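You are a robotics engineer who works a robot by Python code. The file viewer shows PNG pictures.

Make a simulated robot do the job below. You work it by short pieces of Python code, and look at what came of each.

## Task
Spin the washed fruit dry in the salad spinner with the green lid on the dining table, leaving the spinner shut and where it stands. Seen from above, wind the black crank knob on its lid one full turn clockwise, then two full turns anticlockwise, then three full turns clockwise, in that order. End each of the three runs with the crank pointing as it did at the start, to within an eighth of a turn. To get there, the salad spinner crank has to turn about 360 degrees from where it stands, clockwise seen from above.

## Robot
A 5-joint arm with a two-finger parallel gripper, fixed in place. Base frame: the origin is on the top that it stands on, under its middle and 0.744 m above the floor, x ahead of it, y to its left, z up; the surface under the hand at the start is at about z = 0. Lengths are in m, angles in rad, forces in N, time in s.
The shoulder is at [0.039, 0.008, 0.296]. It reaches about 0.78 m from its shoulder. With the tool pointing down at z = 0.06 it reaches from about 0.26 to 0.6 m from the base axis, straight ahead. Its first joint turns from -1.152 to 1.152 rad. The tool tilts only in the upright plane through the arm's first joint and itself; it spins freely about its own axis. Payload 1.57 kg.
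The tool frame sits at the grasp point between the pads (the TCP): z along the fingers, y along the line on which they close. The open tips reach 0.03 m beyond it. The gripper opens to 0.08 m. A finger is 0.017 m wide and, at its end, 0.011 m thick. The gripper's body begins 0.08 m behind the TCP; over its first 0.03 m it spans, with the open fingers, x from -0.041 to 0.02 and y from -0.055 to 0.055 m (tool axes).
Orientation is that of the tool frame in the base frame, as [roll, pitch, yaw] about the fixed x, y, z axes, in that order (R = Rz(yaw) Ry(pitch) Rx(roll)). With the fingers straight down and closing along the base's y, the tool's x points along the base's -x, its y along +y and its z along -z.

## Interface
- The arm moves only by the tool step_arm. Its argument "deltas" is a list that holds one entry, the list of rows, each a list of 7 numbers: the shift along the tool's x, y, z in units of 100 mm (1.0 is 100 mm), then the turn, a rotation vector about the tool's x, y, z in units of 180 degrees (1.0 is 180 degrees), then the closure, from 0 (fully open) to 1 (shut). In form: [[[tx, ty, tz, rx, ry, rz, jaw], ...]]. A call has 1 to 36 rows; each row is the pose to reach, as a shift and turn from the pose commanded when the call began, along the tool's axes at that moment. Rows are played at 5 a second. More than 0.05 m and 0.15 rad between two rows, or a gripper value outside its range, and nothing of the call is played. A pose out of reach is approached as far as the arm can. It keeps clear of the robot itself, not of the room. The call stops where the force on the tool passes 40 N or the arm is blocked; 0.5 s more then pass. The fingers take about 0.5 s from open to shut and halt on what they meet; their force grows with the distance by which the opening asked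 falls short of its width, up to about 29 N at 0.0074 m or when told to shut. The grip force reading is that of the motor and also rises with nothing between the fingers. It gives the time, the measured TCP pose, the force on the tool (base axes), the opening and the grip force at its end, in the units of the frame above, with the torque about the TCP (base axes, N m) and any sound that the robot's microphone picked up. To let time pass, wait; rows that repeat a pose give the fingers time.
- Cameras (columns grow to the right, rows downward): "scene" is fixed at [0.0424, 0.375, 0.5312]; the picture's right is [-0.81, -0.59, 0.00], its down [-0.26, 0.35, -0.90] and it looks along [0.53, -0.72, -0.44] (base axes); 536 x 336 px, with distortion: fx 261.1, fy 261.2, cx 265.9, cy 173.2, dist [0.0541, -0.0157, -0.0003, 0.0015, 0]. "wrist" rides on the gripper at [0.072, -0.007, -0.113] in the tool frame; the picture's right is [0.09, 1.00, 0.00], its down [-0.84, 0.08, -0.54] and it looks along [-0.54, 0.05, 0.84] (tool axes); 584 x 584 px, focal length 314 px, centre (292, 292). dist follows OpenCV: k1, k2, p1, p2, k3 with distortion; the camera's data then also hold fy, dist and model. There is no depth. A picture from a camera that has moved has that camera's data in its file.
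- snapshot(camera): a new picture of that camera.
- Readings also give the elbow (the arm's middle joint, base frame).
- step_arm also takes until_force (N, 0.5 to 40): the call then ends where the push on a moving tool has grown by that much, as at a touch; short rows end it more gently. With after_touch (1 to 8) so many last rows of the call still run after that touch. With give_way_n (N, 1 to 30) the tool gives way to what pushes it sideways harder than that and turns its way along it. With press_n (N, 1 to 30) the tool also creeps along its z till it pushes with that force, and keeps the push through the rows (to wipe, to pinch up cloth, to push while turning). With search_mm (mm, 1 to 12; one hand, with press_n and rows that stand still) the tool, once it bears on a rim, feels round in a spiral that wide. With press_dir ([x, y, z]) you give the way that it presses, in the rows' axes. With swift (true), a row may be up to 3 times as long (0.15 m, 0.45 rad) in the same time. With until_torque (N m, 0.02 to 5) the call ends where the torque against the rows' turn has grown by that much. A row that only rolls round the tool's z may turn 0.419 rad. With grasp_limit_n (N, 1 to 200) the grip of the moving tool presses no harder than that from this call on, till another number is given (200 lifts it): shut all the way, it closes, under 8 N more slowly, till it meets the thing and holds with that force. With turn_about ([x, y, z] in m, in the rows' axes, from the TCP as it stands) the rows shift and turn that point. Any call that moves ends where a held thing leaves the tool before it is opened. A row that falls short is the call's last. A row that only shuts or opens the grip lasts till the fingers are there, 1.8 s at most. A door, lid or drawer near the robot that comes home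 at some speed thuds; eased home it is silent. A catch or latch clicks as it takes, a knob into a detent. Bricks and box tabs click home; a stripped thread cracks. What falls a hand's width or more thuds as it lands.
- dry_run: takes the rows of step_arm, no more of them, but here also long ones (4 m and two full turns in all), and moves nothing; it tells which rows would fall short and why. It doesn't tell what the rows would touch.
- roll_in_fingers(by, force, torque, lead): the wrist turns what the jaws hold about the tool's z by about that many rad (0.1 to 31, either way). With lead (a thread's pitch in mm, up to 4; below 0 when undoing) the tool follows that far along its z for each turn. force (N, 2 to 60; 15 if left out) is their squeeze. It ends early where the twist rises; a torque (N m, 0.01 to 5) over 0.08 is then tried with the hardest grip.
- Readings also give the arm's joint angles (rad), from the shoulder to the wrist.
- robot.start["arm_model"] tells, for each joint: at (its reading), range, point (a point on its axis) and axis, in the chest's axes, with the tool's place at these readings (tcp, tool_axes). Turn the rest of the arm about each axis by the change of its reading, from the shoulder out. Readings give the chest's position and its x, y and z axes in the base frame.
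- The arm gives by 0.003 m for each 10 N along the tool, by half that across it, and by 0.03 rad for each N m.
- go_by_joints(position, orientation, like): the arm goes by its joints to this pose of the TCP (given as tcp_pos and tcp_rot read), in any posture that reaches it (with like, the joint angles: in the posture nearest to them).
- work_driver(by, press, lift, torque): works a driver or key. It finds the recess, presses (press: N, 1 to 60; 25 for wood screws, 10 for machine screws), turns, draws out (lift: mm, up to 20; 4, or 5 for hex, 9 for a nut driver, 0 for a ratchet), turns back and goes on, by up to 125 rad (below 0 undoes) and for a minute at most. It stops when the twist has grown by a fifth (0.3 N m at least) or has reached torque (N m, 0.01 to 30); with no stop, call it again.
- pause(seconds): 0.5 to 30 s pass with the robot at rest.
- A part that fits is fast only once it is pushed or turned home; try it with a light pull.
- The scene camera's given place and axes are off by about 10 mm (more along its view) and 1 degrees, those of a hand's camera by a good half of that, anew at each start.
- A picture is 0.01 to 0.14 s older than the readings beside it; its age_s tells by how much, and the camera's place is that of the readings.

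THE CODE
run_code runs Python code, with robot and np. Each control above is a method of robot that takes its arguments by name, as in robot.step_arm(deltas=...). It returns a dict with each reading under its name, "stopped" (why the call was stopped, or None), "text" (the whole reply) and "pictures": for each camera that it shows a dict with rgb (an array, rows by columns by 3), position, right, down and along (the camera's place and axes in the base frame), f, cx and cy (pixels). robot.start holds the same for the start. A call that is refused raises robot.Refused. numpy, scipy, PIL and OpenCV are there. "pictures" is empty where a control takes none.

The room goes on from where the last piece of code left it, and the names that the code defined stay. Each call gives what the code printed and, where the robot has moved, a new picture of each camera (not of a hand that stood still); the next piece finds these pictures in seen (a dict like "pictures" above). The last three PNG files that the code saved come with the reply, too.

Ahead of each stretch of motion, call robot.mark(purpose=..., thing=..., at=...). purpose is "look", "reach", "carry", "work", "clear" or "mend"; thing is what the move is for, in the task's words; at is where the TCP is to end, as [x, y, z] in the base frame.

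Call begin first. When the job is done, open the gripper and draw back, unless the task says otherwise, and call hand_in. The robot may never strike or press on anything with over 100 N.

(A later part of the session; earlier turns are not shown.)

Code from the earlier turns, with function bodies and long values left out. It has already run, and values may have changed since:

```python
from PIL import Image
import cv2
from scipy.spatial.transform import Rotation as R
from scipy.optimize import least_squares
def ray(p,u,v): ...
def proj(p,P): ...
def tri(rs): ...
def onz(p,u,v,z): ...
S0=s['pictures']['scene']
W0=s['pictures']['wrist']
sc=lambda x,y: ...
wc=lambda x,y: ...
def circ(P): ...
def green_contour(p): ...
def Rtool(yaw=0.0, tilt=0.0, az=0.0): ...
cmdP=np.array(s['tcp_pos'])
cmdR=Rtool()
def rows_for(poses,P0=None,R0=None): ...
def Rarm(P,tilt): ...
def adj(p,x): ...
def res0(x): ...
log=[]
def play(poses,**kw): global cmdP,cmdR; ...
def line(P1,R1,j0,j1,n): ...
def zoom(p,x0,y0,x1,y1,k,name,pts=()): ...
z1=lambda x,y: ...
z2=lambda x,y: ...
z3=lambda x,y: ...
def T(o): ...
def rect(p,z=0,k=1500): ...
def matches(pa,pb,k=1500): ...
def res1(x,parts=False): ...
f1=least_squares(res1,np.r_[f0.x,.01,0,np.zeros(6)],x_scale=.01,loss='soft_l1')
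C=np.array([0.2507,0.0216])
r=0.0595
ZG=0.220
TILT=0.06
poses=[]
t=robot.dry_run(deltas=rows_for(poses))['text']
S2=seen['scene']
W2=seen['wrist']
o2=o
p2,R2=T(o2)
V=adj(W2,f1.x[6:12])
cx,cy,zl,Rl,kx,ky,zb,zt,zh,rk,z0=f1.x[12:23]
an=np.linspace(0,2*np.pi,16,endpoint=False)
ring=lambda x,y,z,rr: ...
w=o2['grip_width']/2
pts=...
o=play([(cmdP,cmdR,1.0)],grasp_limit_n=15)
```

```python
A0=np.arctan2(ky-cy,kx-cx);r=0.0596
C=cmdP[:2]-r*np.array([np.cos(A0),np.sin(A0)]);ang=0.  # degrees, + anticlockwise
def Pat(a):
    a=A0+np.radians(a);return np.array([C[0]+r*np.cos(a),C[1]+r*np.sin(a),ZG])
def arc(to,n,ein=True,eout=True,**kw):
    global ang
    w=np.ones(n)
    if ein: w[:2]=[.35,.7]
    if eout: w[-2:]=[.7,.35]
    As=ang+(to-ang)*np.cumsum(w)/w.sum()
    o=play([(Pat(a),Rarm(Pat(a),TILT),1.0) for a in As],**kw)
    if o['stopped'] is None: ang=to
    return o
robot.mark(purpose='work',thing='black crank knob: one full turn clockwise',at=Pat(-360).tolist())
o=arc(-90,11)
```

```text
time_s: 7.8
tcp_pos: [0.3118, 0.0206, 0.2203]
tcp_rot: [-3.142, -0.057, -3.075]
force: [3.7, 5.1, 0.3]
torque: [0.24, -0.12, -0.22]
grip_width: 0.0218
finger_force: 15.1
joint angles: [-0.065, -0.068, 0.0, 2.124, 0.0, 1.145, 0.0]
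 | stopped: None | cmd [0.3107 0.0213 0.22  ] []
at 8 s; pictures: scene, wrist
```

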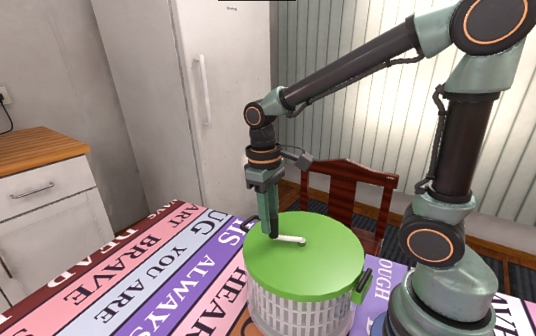

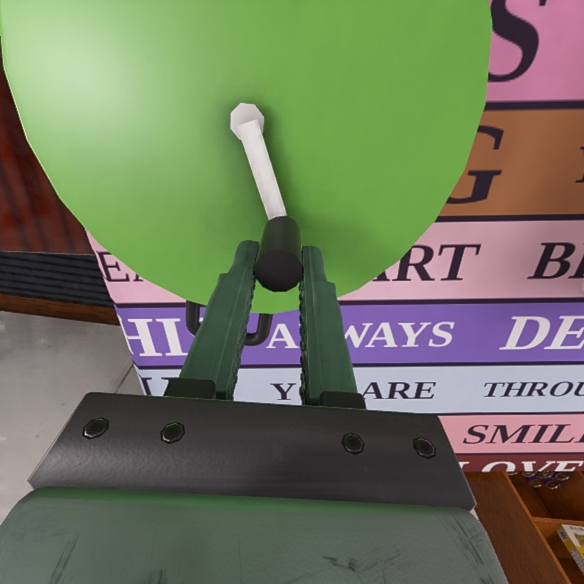

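```python
S3=seen['scene'];W3=seen['wrist'];o3=o
XS=f1.x[:6];XW=f1.x[6:12]
zoom(W3,190,85,350,305,5,'a.png')
a=cv2.resize(S0['rgb'][200:336,220:390],None,fx=5,fy=5,interpolation=cv2.INTER_CUBIC);b=cv2.resize(S3['rgb'][200:336,220:390],None,fx=5,fy=5,interpolation=cv2.INTER_CUBIC)
Image.fromarray(np.hstack([a,b])).save('b.png')
V=adj(W3,XW)
print('hub',onz(V,246.5,120,zh),'knob top',onz(V,278,271,zt))
c=green_contour(W3);c=c[(c[:,1]>3)&(c[:,0]>3)&((c[:,0]<190)|(c[:,0]>345))&(c[:,1]<300)]
print(circ(np.array([onz(V,*q,zl) for q in c])))
```

```text
hub [ 0.24760759 -0.00357041  0.17012297] knob top [0.30184673 0.02218627 0.22417768]
(array([ 0.2479, -0.0033]), np.float64(0.1227), np.float64(0.0004))
at 8 s; pictures: a.png, b.png
```

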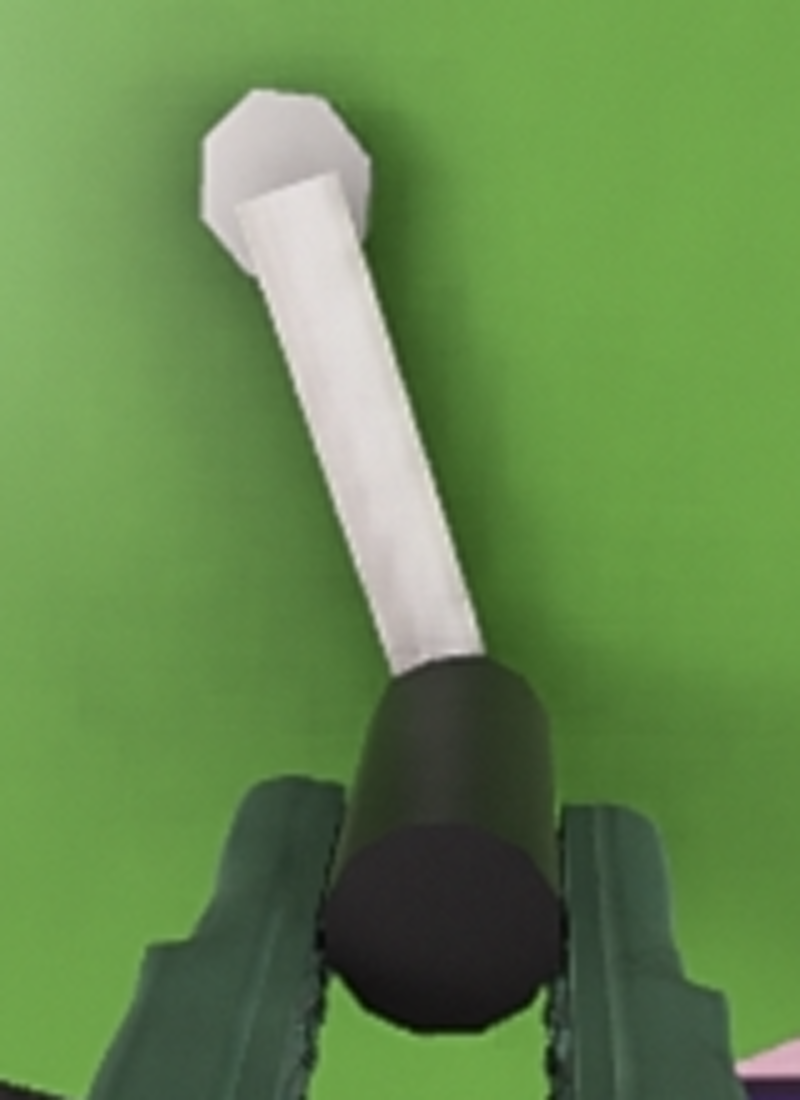

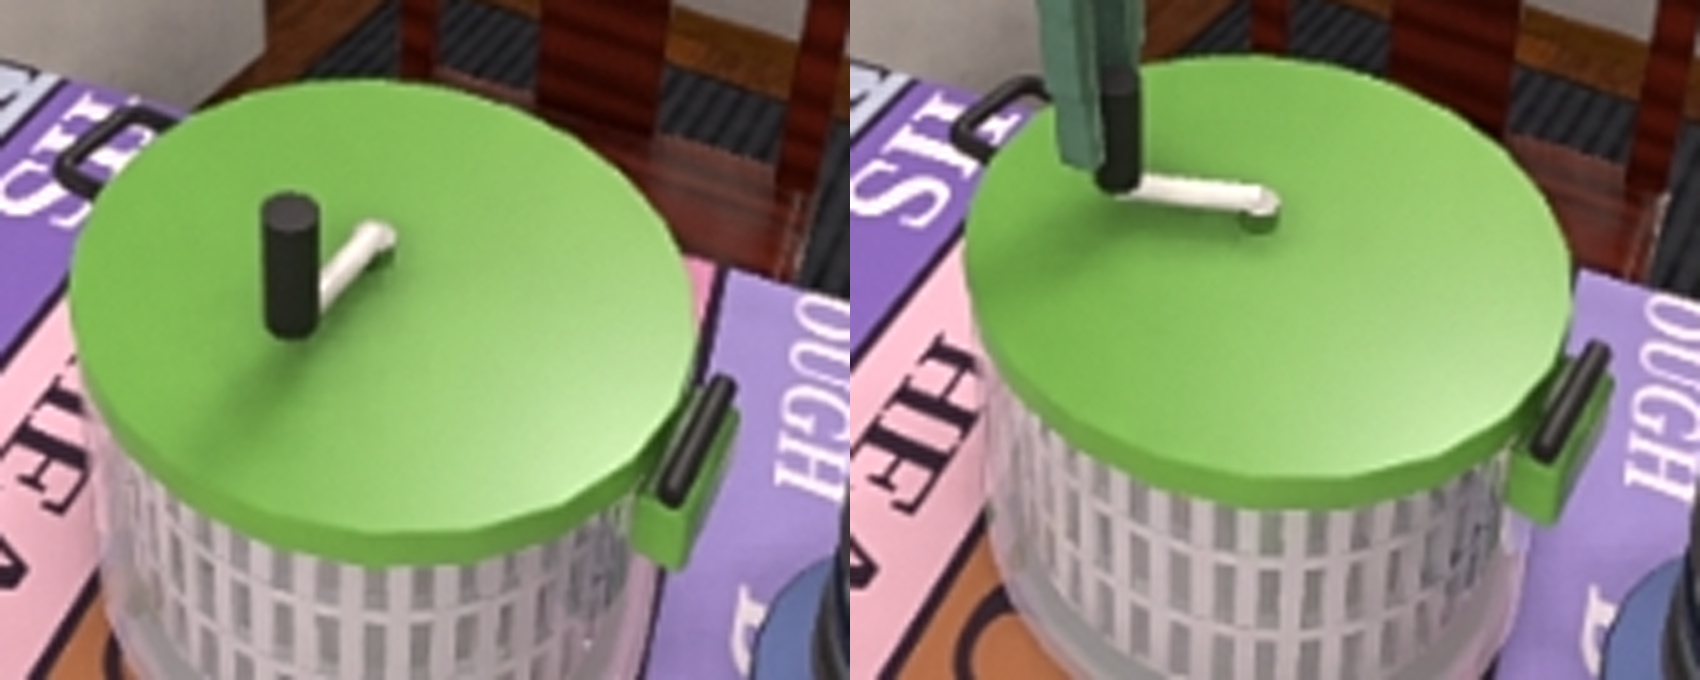

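```python
C0=np.array([cx,cy]);C=np.array([0.2480,-0.0036]);r=0.0598;J=0.6
def pose(th,yaw,j=None,Cc=None):
    Cc=C if Cc is None else Cc
    a=np.radians(th);K=np.array([Cc[0]+r*np.cos(a),Cc[1]+r*np.sin(a),ZG-0.012])
    az=np.arctan2(K[1],K[0]);tilt=0.07*((1-np.cos(a))/2)**2
    Rm=Rtool(np.radians(yaw),tilt,az)
    return (K-Rm[:,2]*0.012,Rm,J if j is None else j)
def prof(total,step,ein=True,eout=True):
    for n in range(2,200):
        w=np.ones(n)
        if ein: w[0]=.5
        if eout: w[-1]=.5
        if abs(total)*w.max()/w.sum()<=step: return np.cumsum(w)/w.sum()
def stroke(t0,y0,t1,y1,ein=True,eout=True):
    return [pose(t0+(t1-t0)*u,y0+(y1-y0)*u) for u in prof(max(abs(y1-y0),abs(t1-t0)*.85),8.4,ein,eout)]
def unwind(t,y0,y1):
    return [pose(t,y0+(y1-y0)*u) for u in prof(y1-y0,23.5,False,True)]
def dry(ps): return robot.dry_run(deltas=rows_for(ps))['text']
p=pose(24,16)
ps=[(cmdP,cmdR,J)]+line(p[0],p[1],J,J,3)+stroke(24,16,-4,-2)
print(len(ps),dry(ps))
print(dry(ps[-1:]+unwind(-4,-2,166)+stroke(-4,166,-275,-92)[::2]))
robot.mark(purpose='mend',thing='black crank knob: loosen the grip and recentre',at=p[0].tolist())
o=play(ps[:4])
robot.mark(purpose='work',thing='black crank knob: one full turn clockwise',at=pose(-275,-92)[0].tolist())
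if o['stopped'] is None and np.hypot(*o['force'][:2])<3: o=play(ps[4:])
```

```text
8 every row is in reach
every row is in reach
time_s: 9.8
tcp_pos: [0.3028, 0.019, 0.2199]
tcp_rot: [3.141, -0.001, -2.865]
force: [1.1, -1.3, 0.5]
torque: [0.04, 0.0, -0.03]
grip_width: 0.0313
finger_force: 0.1
joint angles: [-0.063, -0.154, 0.0, 2.206, 0.0, 1.089, -0.215]
 | stopped: None | cmd [0.3026 0.0207 0.22  ] []
time_s: 11.2
tcp_pos: [0.3062, -0.0096, 0.2211]
tcp_rot: [-3.14, 0.003, 3.106]
force: [1.1, -4.6, 1.8]
torque: [-0.04, 0.05, -0.03]
grip_width: 0.0325
finger_force: 1.5
joint angles: [0.031, -0.141, 0.0, 2.192, 0.0, 1.087, 0.005]
 | stopped: None | cmd [ 0.3077 -0.0078  0.22  ] []
at 11 s; pictures: scene, wrist
```

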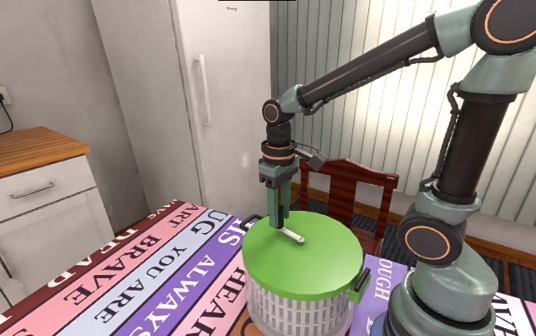

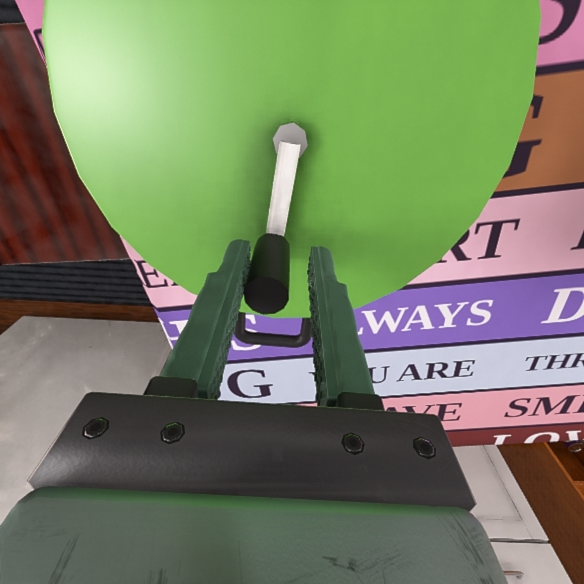

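```python
def fit_lid(p,c0):
    V=adj(p,XW);c=green_contour(p)
    c=c[(c[:,1]>3)&(c[:,0]>3)&(c[:,0]<580)&((c[:,0]<170)|(c[:,0]>365)|(c[:,1]<225))&(c[:,1]<370)]
    P=np.array([onz(V,*q,zl) for q in c[::2]])[:,:2]
    P=P[abs(np.linalg.norm(P-c0,axis=1)-.1229)<.025]
    f=least_squares(lambda x:np.linalg.norm(P-x,axis=1)-.1229,c0,loss='cauchy',f_scale=.0007)
    return f.x,len(P)
def knob_xy(p):
    V=adj(p,XW);g=cv2.GaussianBlur(p['rgb'],(3,3),0).astype(int)
    m=((g.max(2)<75)&(g[...,1]<=g[...,0]+1)).astype(np.uint8);m[:200]=0;m[325:]=0;m[:,:225]=0;m[:,335:]=0
    m=cv2.morphologyEx(m,cv2.MORPH_OPEN,cv2.getStructuringElement(cv2.MORPH_ELLIPSE,(17,17)))
    n,l,st,ce=cv2.connectedComponentsWithStats(m)
    if n<2: return None
    return onz(V,*ce[1+np.argmax(st[1:,4])],zt)[:2]
def look(p,c0=None):
    h,n=fit_lid(p,C if c0 is None else c0);k=knob_xy(p)
    print('  lid centre',h.round(4),n,'knob',None if k is None else (k.round(4),'r',round(np.linalg.norm(k-h),4),'angle',round(np.degrees(np.arctan2(*(k-h)[::-1])),1)))
    return h,k
print(log[-2]['pictures'].keys())
for q in (log[-2]['pictures'].get('wrist'),log[-1]['pictures'].get('wrist'),seen['wrist']):
    if q is not None: look(q)
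sn=robot.snapshot(camera='wrist');print(sn['text']);look(sn['pictures']['wrist'])
look(W2,C0)
a=cv2.resize(S3['rgb'][200:336,220:390],None,fx=5,fy=5,interpolation=cv2.INTER_CUBIC);b=cv2.resize(seen['scene']['rgb'][200:336,220:390],None,fx=5,fy=5,interpolation=cv2.INTER_CUBIC)
Image.fromarray(np.hstack([a,b])).save('b.png')
```

```text
dict_keys([])
  lid centre [ 0.2507 -0.0045] 309 knob (array([ 0.3095, -0.0118]), 'r', np.float64(0.0593), 'angle', np.float64(-7.0))
taken
  lid centre [ 0.2514 -0.0051] 306 knob (array([ 0.3102, -0.0108]), 'r', np.float64(0.0591), 'angle', np.float64(-5.6))
  lid centre [0.2492 0.0217] 228 knob (array([0.2492, 0.0808]), 'r', np.float64(0.0591), 'angle', np.float64(90.0))
at 12 s; pictures: b.png
```

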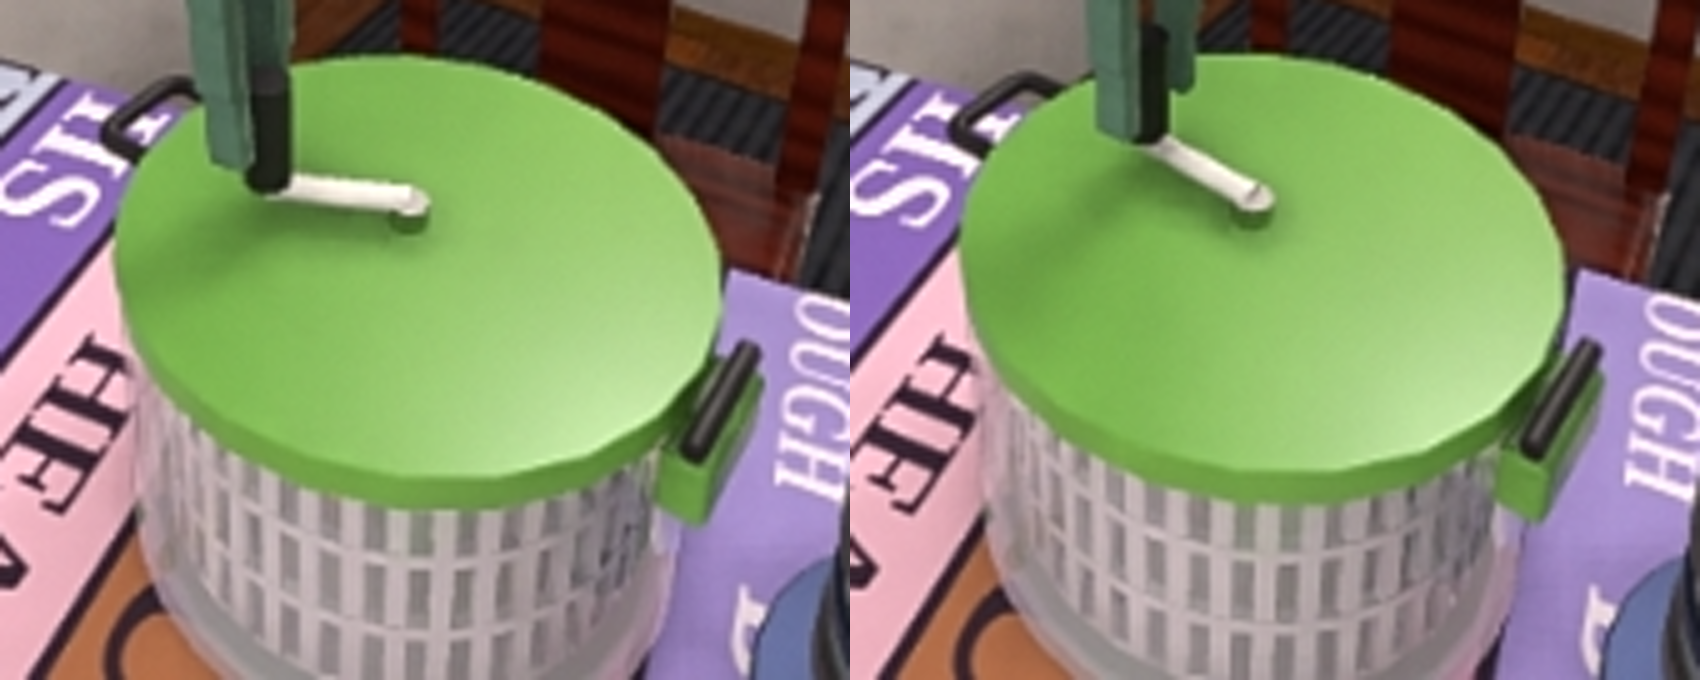

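```python
C=np.array([0.2514,-0.0050]);r=0.0596;JO=0.57;JG=0.73
def unwind(t,y0,y1):
    sg=np.sign(y1-y0);ya=y0+sg*6
    return [pose(t,ya,JO)]+[pose(t,ya+(y1-ya)*u,JO) for u in prof(y1-ya,23.5,False,True)]
ps=unwind(-5.6,-2,166);print(len(ps))
robot.mark(purpose='work',thing='black crank knob: wrist back for the next stroke',at=ps[-1][0].tolist())
o=play(ps)
h,k=look(robot.snapshot(camera='wrist')['pictures']['wrist'])
```

```text
9
time_s: 13.8
tcp_pos: [0.3116, -0.0114, 0.22]
tcp_rot: [-3.139, 0.002, -0.241]
force: [1.2, 0.5, -0.8]
torque: [0.0, 0.0, -0.01]
grip_width: 0.0346
finger_force: 0.1
joint angles: [0.038, -0.122, 0.0, 2.176, 0.0, 1.089, -2.939]
 | stopped: None | cmd [ 0.3107 -0.0108  0.22  ] []
  lid centre [ 0.2532 -0.0083] 345 knob (array([ 0.3122, -0.0134]), 'r', np.float64(0.0592), 'angle', np.float64(-5.0))
at 14 s; pictures: scene, wrist
```

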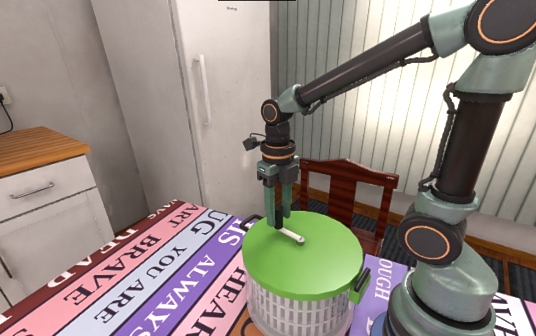

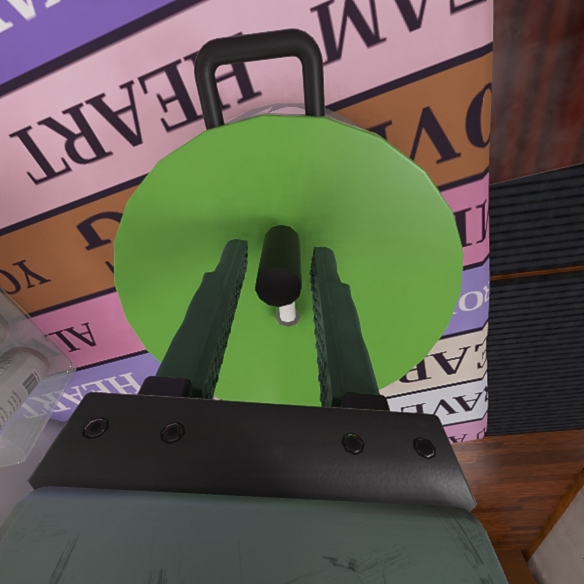

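```python
Mw=np.c_[W0['right'],W0['down'],W0['along']]
XW=f1.x[6:12].copy();XW[:3]+=Mw.T@(Rtool()@np.array([-.001,-.0014,0]))
C0=look(W2,C0)[0]
C=np.array([0.2519,-0.0061]);r=0.0593
def ramp(total,step,k=3):
    for n in range(2*k,300):
        w=np.ones(n);w[:k]=np.arange(1,k+1)/(k+1);w[-k:]=w[:k][::-1]
        if abs(total)*w.max()/w.sum()<=step: return np.cumsum(w)/w.sum()
def stroke(t0,y0,t1,y1):
    return [pose(t0+(t1-t0)*u,y0+(y1-y0)*u,JG) for u in ramp(y1-y0,8.45)]
ps=[pose(-5.3,166,JG)]+stroke(-5.3,166,-140,36);print(len(ps),dry(ps))
print(dry([pose(t,t+178,JG) for t in range(-140,-271,-5)]))
robot.mark(purpose='work',thing='black crank knob: one full turn clockwise',at=pose(-270,-90)[0].tolist())
o=play(ps)
h,k=look(robot.snapshot(camera='wrist')['pictures']['wrist'])
```

```text
lid centre [0.2505 0.0206] 228 knob (array([0.2505, 0.0798]), 'r', np.float64(0.0591), 'angle', np.float64(90.0))
20 every row is in reach
would fall short: row 12, 13, 14, 15, 16, 17, 18, 19, 20, 21, 22, 23, 24, 25, 26, 27 (row 12: joint 3, 5 at its end (1 is at the shoulder); short by 0.002 m and 2.95 rad; another posture of the arm reaches the last pose)
time_s: 18.0
tcp_pos: [0.2289, -0.0593, 0.2197]
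tcp_rot: [3.114, -0.009, -2.088]
force: [0.4, 0.1, 0.0]
torque: [-0.02, -0.14, 0.03]
grip_width: 0.0223
finger_force: 2.9
joint angles: [0.258, -0.417, 0.0, 2.424, 0.0, 1.162, -1.311]
 | stopped: stopped in row 16: the held thing left the tool; the commanded pose is now the measured one | cmd [ 0.2289 -0.0593  0.2197] ['stopped in row 16: the held thing left the tool; the commanded pose is now the measured one']
  lid centre [ 0.2505 -0.0076] 341 knob (array([ 0.2272, -0.0615]), 'r', np.float64(0.0587), 'angle', np.float64(-113.4))
at 18 s; pictures: scene, wrist
```

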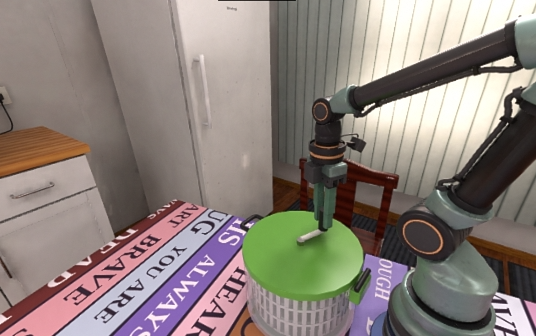

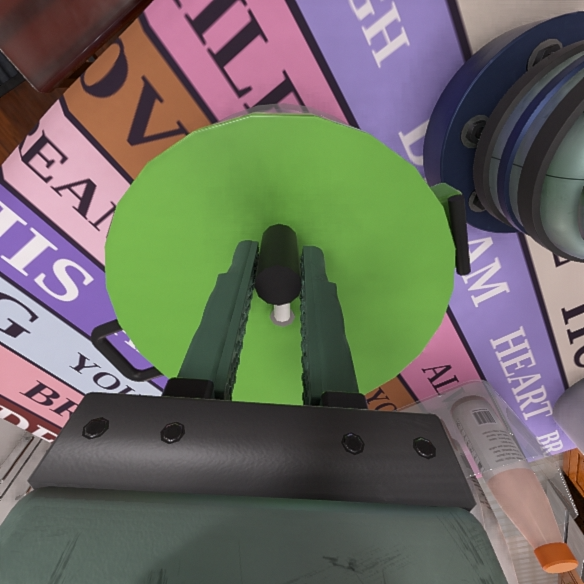

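```python
def rows_for(poses):
    out=[];prev=np.zeros(3)
    for P,Rm,j in poses:
        rv=R.from_matrix(cmdR.T@Rm).as_rotvec();n=np.linalg.norm(rv)
        if n>1e-6:
            alt=rv*(1-2*np.pi/n)
            if np.linalg.norm(alt-prev)<np.linalg.norm(rv-prev): rv=alt
        prev=rv
        out.append([*(cmdR.T@(np.array(P)-cmdP)/0.1),*(rv/np.pi),j])
    return [[[float(x) for x in r_] for r_ in out]]
def pose(th,yaw,j=None,Cc=None):
    Cc=C if Cc is None else Cc
    a=np.radians(th);K=np.array([Cc[0]+r*np.cos(a),Cc[1]+r*np.sin(a),ZG-0.012])
    az=np.arctan2(K[1],K[0]);tilt=TM*((1-np.cos(a))/2)**2
    Rm=Rtool(np.radians(yaw),tilt,az)
    return (K-Rm[:,2]*0.012,Rm,J if j is None else j)
for TM in (0.04,0.05,0.06,0.07,0.08):
    print(TM,dry([pose(t,t+178,JG) for t in range(-120,-340,-7)]))
SC=adj(S0,XS)
def scene_lid(p,c0):
    rgb=cv2.resize(p['rgb'],None,fx=4,fy=4,interpolation=cv2.INTER_CUBIC)
    c=(green_contour({'rgb':rgb})+.5)/4-.5
    P=np.array([onz(SC,*q,zl) for q in c[::3]])[:,:2]
    d=P-c0;P=P[(d@np.array([.5,-.86])>-.03)&(abs(np.linalg.norm(d,axis=1)-.123)<.012)]
    f=least_squares(lambda x:np.linalg.norm(P-x,axis=1)-.1229,c0,loss='cauchy',f_scale=.001)
    return f.x.round(4)
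print(scene_lid(S0,C0),scene_lid(S2,C0),scene_lid(S3,C),scene_lid(seen['scene'],C))
```

```text
0.04 every row is in reach
0.05 every row is in reach
0.06 every row is in reach
0.07 every row is in reach
0.08 every row is in reach
[0.2507 0.0229] [0.2507 0.0229] [ 0.2491 -0.003 ] [ 0.2512 -0.0035]
at 18 s; pictures: scene, wrist
```

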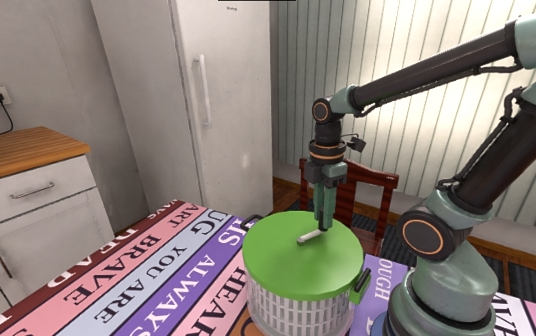

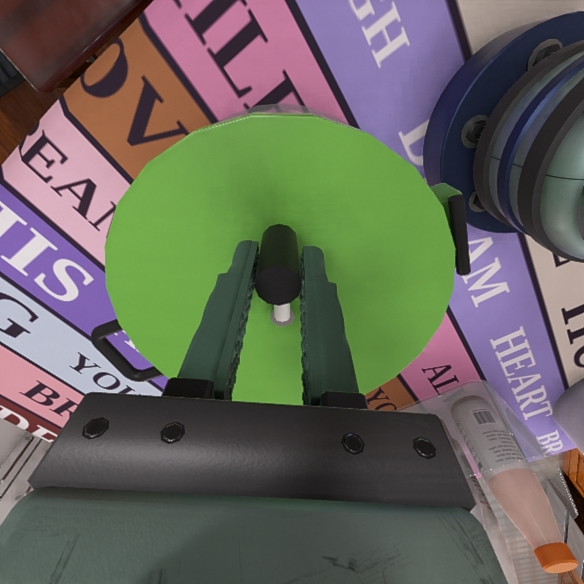

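```python
TM=0.06;JG=0.8;C=np.array([0.2515,-0.0060]);r=0.0591
ps=stroke(-113,60.4,-270,-92);print(len(ps),dry(ps))
o=play(ps,grasp_limit_n=5)
def check():
    h,k=look(robot.snapshot(camera='wrist')['pictures']['wrist'])
    d=scene_lid(robot.snapshot(camera='scene')['pictures']['scene'],h)-np.array([0.2507,0.0229]);print('  scene shift',d.round(4))
    return h,k,d
h,k,d=check()
```

```text
22 every row is in reach
time_s: 22.9
tcp_pos: [0.2506, 0.0521, 0.2199]
tcp_rot: [-3.132, 0.001, 1.535]
force: [-0.8, 1.1, 0.3]
torque: [-0.05, -0.14, -0.04]
grip_width: 0.0218
finger_force: 4.1
joint angles: [-0.206, -0.342, 0.0, 2.368, 0.0, 1.126, 1.812]
 | stopped: None | cmd [0.2517 0.0531 0.22  ] []
  lid centre [ 0.249  -0.0042] 345 knob None
  scene shift [-0.0002 -0.0265]
at 23 s; pictures: scene, wrist
```

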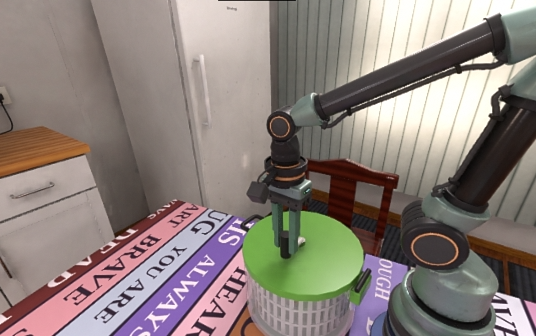

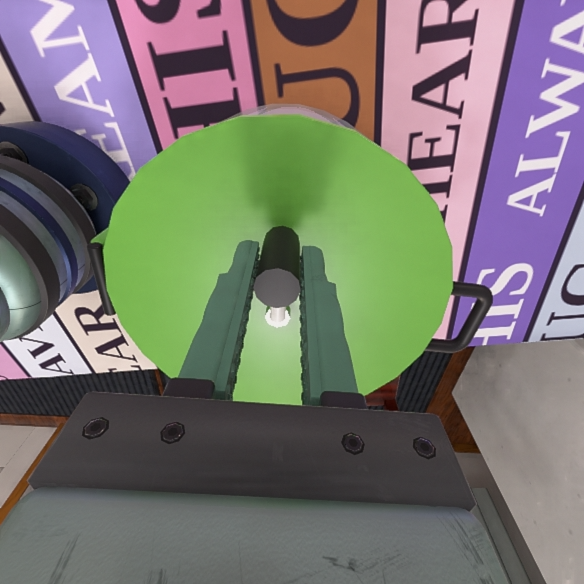

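```python
C=C+np.array([0.0,0.0272])
p=pose(-270,-92,1.0)
robot.mark(purpose='mend',thing='salad spinner: slide back to where it stood',at=p[0].tolist())
o=play([(cmdP,cmdR,1.0)]+line(p[0],p[1],1,1,7),grasp_limit_n=22)
h,k,d=check()
```

```text
time_s: 25.2
tcp_pos: [0.2484, 0.0786, 0.2203]
tcp_rot: [-3.131, 0.002, 1.526]
force: [-5.4, -1.2, 1.3]
torque: [-0.06, -0.15, -0.23]
grip_width: 0.0215
finger_force: 21.7
joint angles: [-0.307, -0.319, 0.0, 2.349, 0.0, 1.124, 1.923]
 | stopped: None | cmd [0.2517 0.0804 0.22  ] []
  lid centre [0.2388 0.0216] 351 knob None
  scene shift [-0.0103 -0.0019]
at 25 s; pictures: scene, wrist
```

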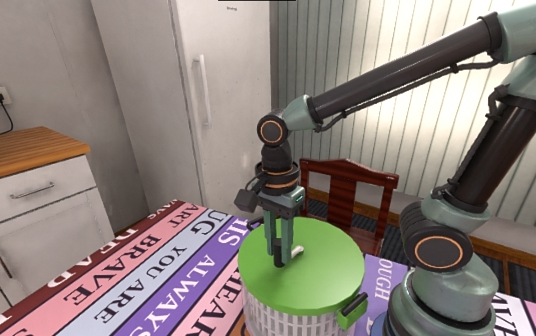

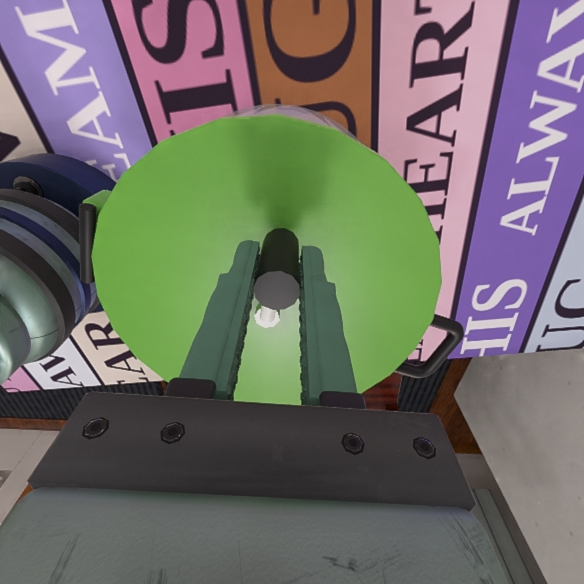

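```python
S5=seen['scene'];W5=seen['wrist']
def top(p,z,k=2500):
    xs,ys=np.meshgrid(np.arange(.45,.03,-1/k),np.arange(.17,-.13,-1/k),indexing='ij')
    uv=proj(p,np.c_[xs.ravel(),ys.ravel(),np.full(xs.size,z)]).reshape(*xs.shape,2).astype(np.float32)
    return cv2.remap(p['rgb'],uv[...,0],uv[...,1],cv2.INTER_CUBIC)
Image.fromarray(np.hstack([top(adj(W0,XW),zl),top(adj(W5,XW),zl)])).save('a.png')
Image.fromarray(np.hstack([top(adj(S0,XS),zl),top(adj(S5,XS),zl)])).save('b.png')
```

```text
at 25 s; pictures: a.png, b.png
```

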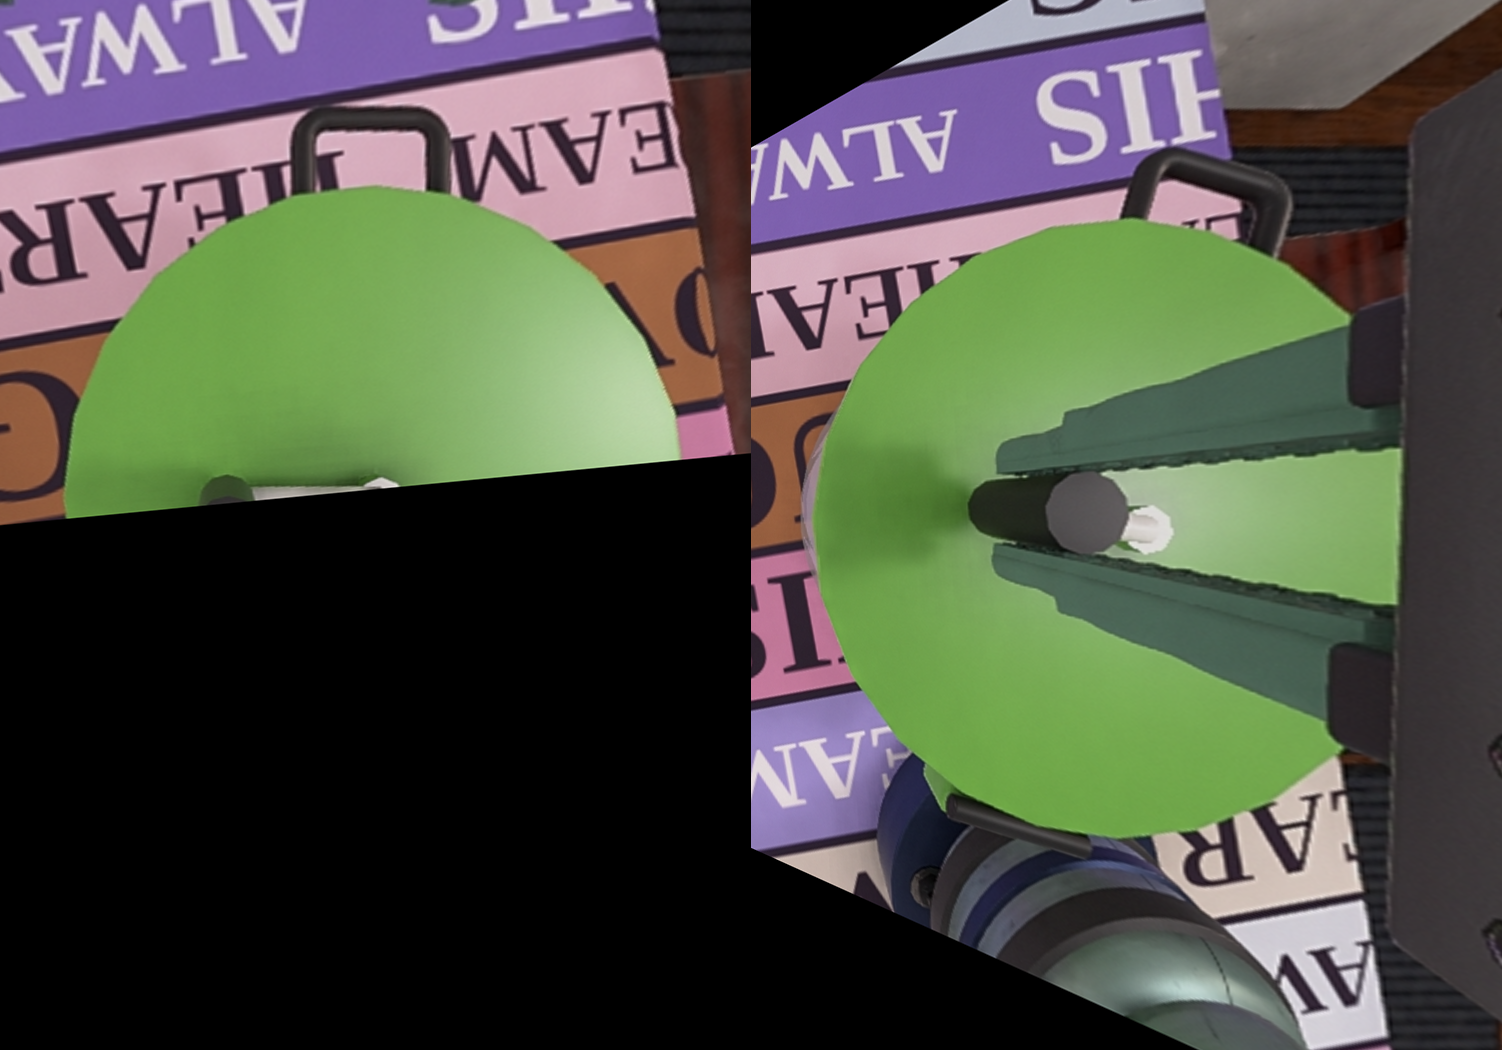

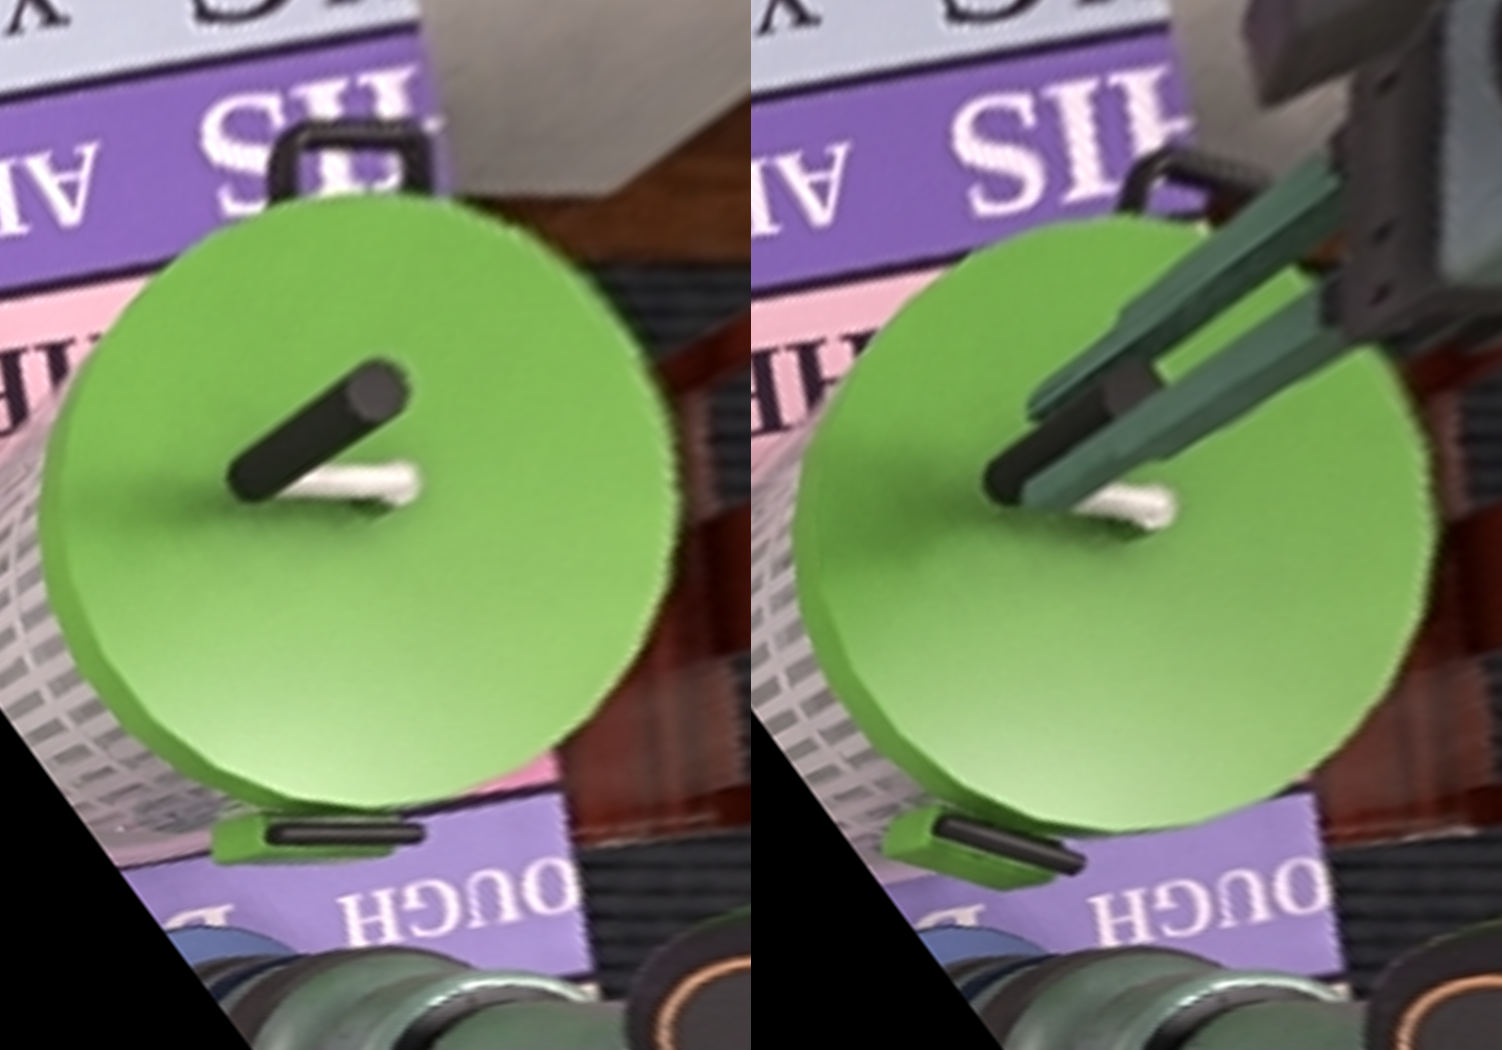

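```python
def scene_yaw(p,c):
    an=np.radians(np.arange(120,230,.25));rr=np.arange(.127,.141,.001)
    A,Rr=np.meshgrid(an,rr)
    uv=proj(SC,np.c_[c[0]+(Rr*np.cos(A)).ravel(),c[1]+(Rr*np.sin(A)).ravel(),np.full(A.size,zl)]).reshape(*A.shape,2).astype(np.float32)
    g=cv2.remap(p['rgb'],uv[...,0],uv[...,1],cv2.INTER_LINEAR).astype(int)
    m=((g.max(2)<95)&(abs(g[...,1]-g[...,0])<12)).astype(np.uint8)
    n,l,st,ce=cv2.connectedComponentsWithStats(m);k=1+np.argmax(st[1:,4])
    return 120+.25*(st[k,0]+st[k,2]/2)
Y0=scene_yaw(S0,[0.2507,0.0229])
print(Y0,scene_yaw(S3,scene_lid(S3,[.249,-.003]))-Y0,scene_yaw(S5,scene_lid(S5,[.24,.02]))-Y0)
def check():
    h,k=look(robot.snapshot(camera='wrist')['pictures']['wrist'])
    p=robot.snapshot(camera='scene')['pictures']['scene'];c=scene_lid(p,h)
    d=c-np.array([0.2507,0.0229]);y=scene_yaw(p,c)-Y0;print('  scene shift',d.round(4),'yaw',y)
    return h,k,d,y
C=np.array([0.2405,0.0195])
p=pose(82,-96,0.66)
robot.mark(purpose='mend',thing='black crank knob: ease the grip and recentre',at=p[0].tolist())
o=play([p,p],grasp_limit_n=5)
h,k,d,y=check()
```

```text
179.625 -5.625 -18.875
time_s: 25.8
tcp_pos: [0.248, 0.0775, 0.2191]
tcp_rot: [-3.135, 0.004, 1.46]
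force: [0.6, 0.1, -0.7]
torque: [-0.03, 0.05, 0.0]
grip_width: 0.0273
finger_force: 0.0
joint angles: [-0.3, -0.326, 0.0, 2.354, 0.0, 1.122, 1.981]
 | stopped: None | cmd [0.2489 0.0781 0.22  ] []
  lid centre [0.2371 0.0209] 353 knob None
  scene shift [-0.0112 -0.0009] yaw -19.125
at 26 s; pictures: scene, wrist
```

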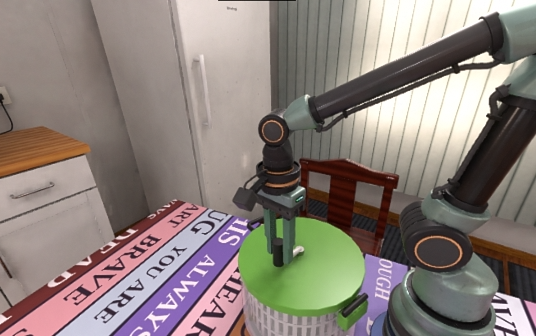

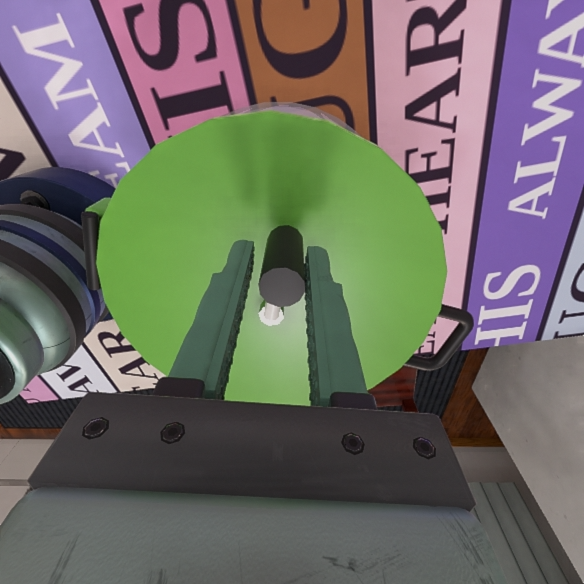

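```python
C=np.array([0.2400,0.0198]);TM=0.095
def pose(th,yaw,j=None):
    a=np.radians(th);K=np.array([C[0]+r*np.cos(a),C[1]+r*np.sin(a),ZG-0.012])
    az=np.arctan2(K[1],K[0]);e=(th-185+180)%360-180;tilt=TM*np.exp(-.5*(e/38)**2)
    if abs(e)>150: tilt=0.
    Rm=Rtool(np.radians(yaw),tilt,az)
    return (K-Rm[:,2]*0.012,Rm,J if j is None else j)
ps=[pose(80.5,-96,JG)]+stroke(80.5,-96,364,174);t=dry(ps);print(len(ps),t)
if 'every row' in t:
    robot.mark(purpose='work',thing='black crank knob: two full turns anticlockwise',at=pose(801,81)[0].tolist())
    o=play(ps);h,k,d,y=check()
```

```text
36 every row is in reach
time_s: 33.9
tcp_pos: [0.298, 0.0229, 0.2206]
tcp_rot: [3.141, 0.002, -0.102]
force: [0.3, -0.5, -0.2]
torque: [0.01, 0.0, -0.01]
grip_width: 0.022
finger_force: 5.7
joint angles: [-0.077, -0.173, 0.0, 2.224, 0.0, 1.093, -2.964]
 | stopped: None | cmd [0.299  0.0239 0.22  ] []
  lid centre [0.2379 0.0192] 336 knob (array([0.2974, 0.0243]), 'r', np.float64(0.0597), 'angle', np.float64(4.9))
  scene shift [-0.0126 -0.0021] yaw -18.25
at 34 s; pictures: scene, wrist
```

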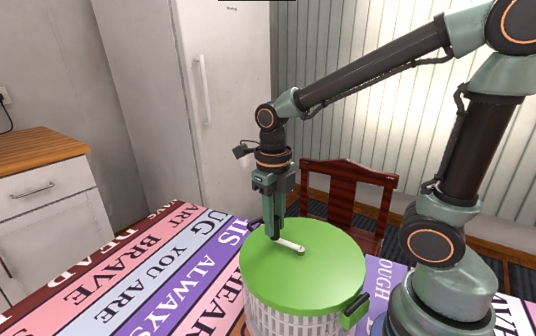

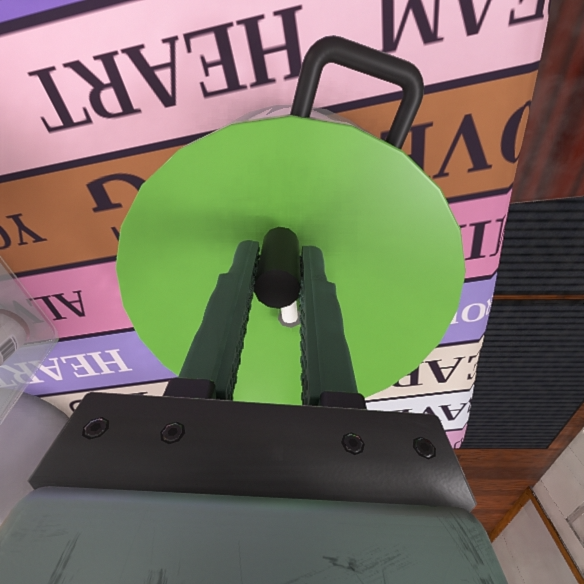

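```python
CB=np.array([0.2516,0.0211])
def regrip(t,y0,y1):
    return [(cmdP,cmdR,JO)]+unwind(t,y0,y1)+[pose(t,y1,JG)]
def ok(o): return o['stopped'] is None and np.hypot(*o['force'][:2])<5 and 0.0205<o['grip_width']<0.025
C=CB+d
ps=regrip(364,174,-165)+stroke(364,-165,484,-52);print(len(ps))
o=play(ps)
if ok(o): o=play(stroke(484,-52,724,174))
h,k,d,y=check()
```

```text
35
time_s: 42.9
tcp_pos: [0.2046, 0.0663, 0.2203]
tcp_rot: [-3.124, -0.007, 2.235]
force: [-0.9, 2.7, -0.5]
torque: [0.23, -0.11, 0.06]
grip_width: 0.022
finger_force: 5.0
joint angles: [-0.314, -0.527, 0.0, 2.496, 0.0, 1.19, 1.22]
 | stopped: None | cmd [0.2063 0.0681 0.22  ] []
time_s: 49.2
tcp_pos: [0.2967, 0.0229, 0.2214]
tcp_rot: [3.141, -0.002, -0.103]
force: [-2.4, 0.2, 0.1]
torque: [-0.01, 0.04, 0.02]
grip_width: 0.0219
finger_force: 2.6
joint angles: [-0.073, -0.178, 0.0, 2.229, 0.0, 1.089, -2.965]
 | stopped: None | cmd [0.298  0.0231 0.22  ] []
  lid centre [0.2373 0.0181] 335 knob (array([0.2959, 0.0241]), 'r', np.float64(0.0589), 'angle', np.float64(5.9))
  scene shift [-0.0127 -0.0043] yaw -17.625
at 49 s; pictures: scene, wrist
```

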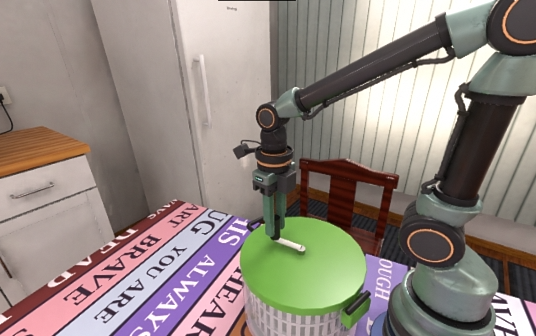

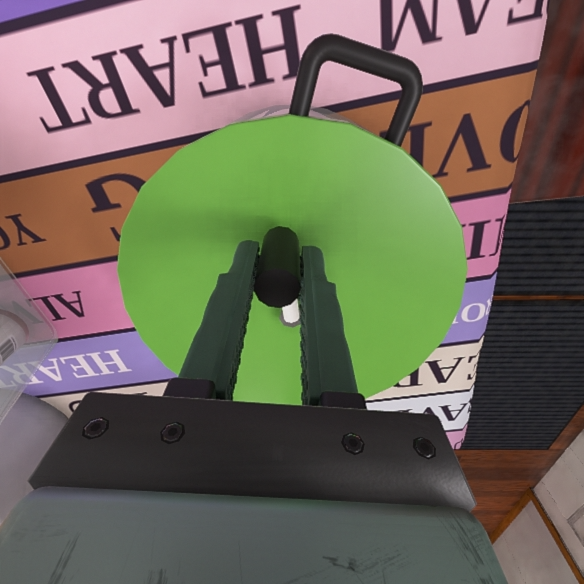

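```python
C=CB+d+[0,0.0005]
ps=regrip(725,174,5)+stroke(725,5,802,82);print(len(ps))
o=play(ps)
h,k,d,y=check()
```

```text
24
time_s: 56.3
tcp_pos: [0.2459, 0.0737, 0.2202]
tcp_rot: [-3.139, 0.001, -1.712]
force: [-0.7, -1.0, 0.8]
torque: [-0.08, -0.01, -0.02]
grip_width: 0.0218
finger_force: 6.5
joint angles: [-0.293, -0.347, 0.0, 2.37, 0.0, 1.115, -1.136]
 | stopped: None | cmd [0.2472 0.0758 0.22  ] []
  lid centre [0.2385 0.0192] 304 knob (array([0.2471, 0.0776]), 'r', np.float64(0.059), 'angle', np.float64(81.6))
  scene shift [-0.0127 -0.0041] yaw -17.75
at 56 s; pictures: scene, wrist
```

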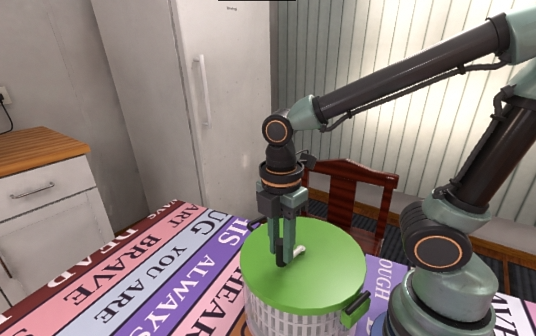

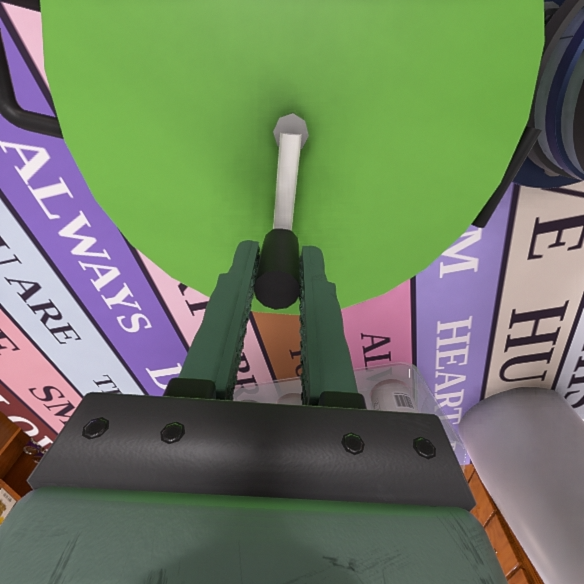

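```python
C=CB+d+[0,0.0008]
ps=stroke(802,82,630,-88)
ps+=[pose(630,-88,JO)]+unwind(630,-88,88)+[pose(630,88,JG)];print(len(ps))
robot.mark(purpose='work',thing='black crank knob: three full turns clockwise',at=pose(-279,-97)[0].tolist())
o=play(ps)
h,k,d,y=check()
if ok(o) and y>-21 and np.linalg.norm(CB+d-C)<.003:
    ps=stroke(630,88,364,-165);t=dry(ps);print(len(ps),t)
    if 'every row' in t:
        o=play(ps);h,k,d,y=check()
```

```text
35
time_s: 64.8
tcp_pos: [0.2391, -0.0428, 0.2202]
tcp_rot: [3.136, 0.001, -1.602]
force: [0.3, -0.2, 0.1]
torque: [0.06, -0.05, 0.03]
grip_width: 0.0222
finger_force: 3.0
joint angles: [0.176, -0.41, 0.0, 2.419, 0.0, 1.138, -1.716]
 | stopped: None | cmd [ 0.239  -0.0413  0.22  ] []
  lid centre [0.238  0.0164] 339 knob (array([ 0.2389, -0.0427]), 'r', np.float64(0.0591), 'angle', np.float64(-89.2))
  scene shift [-0.0124 -0.0037] yaw -17.5
33 every row is in reach
time_s: 71.9
tcp_pos: [0.2973, 0.0206, 0.2203]
tcp_rot: [-3.141, -0.001, 0.257]
force: [0.1, -0.4, 0.5]
torque: [0.05, 0.05, 0.01]
grip_width: 0.0222
finger_force: 3.2
joint angles: [-0.07, -0.178, 0.0, 2.229, 0.0, 1.087, 2.955]
 | stopped: None | cmd [0.2979 0.0219 0.22  ] []
  lid centre [0.2374 0.017 ] 343 knob (array([0.2963, 0.0216]), 'r', np.float64(0.059), 'angle', np.float64(4.5))
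  scene shift [-0.0131 -0.003 ] yaw -18.25
at 72 s; pictures: scene, wrist
```

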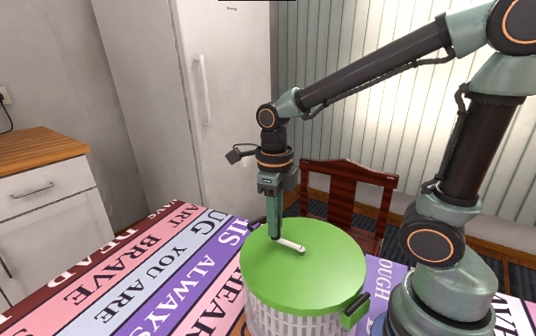

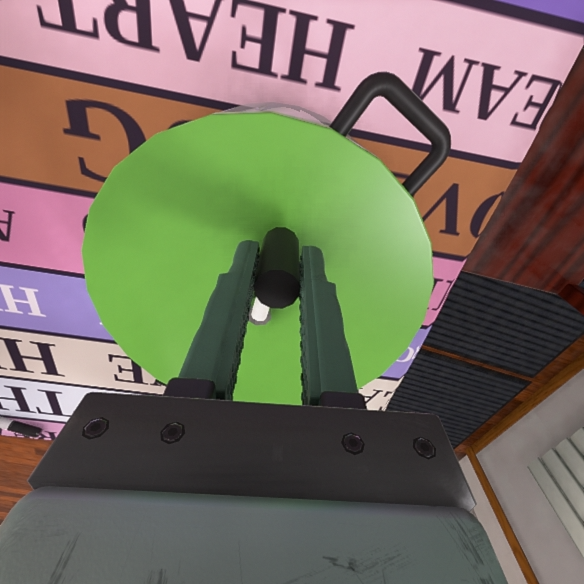

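```python
ps=regrip(364,-165,174)+stroke(364,174,244,61);print(len(ps))
o=play(ps)
if ok(o): o=play(stroke(244,61,4,-165))
h,k,d,y=check()
```

```text
35
time_s: 81.1
tcp_pos: [0.2122, -0.0356, 0.2209]
tcp_rot: [3.119, -0.006, -2.084]
force: [-3.0, -4.0, -0.2]
torque: [-0.16, -0.25, 0.01]
grip_width: 0.022
finger_force: 6.6
joint angles: [0.169, -0.524, 0.0, 2.494, 0.0, 1.194, -1.227]
 | stopped: None | cmd [ 0.2133 -0.0354  0.22  ] []
  lid centre [0.236  0.0193] 339 knob (array([ 0.2121, -0.0343]), 'r', np.float64(0.0587), 'angle', np.float64(-114.0))
  scene shift [-0.0139 -0.0019] yaw -18.5
at 81 s; pictures: scene, wrist
```

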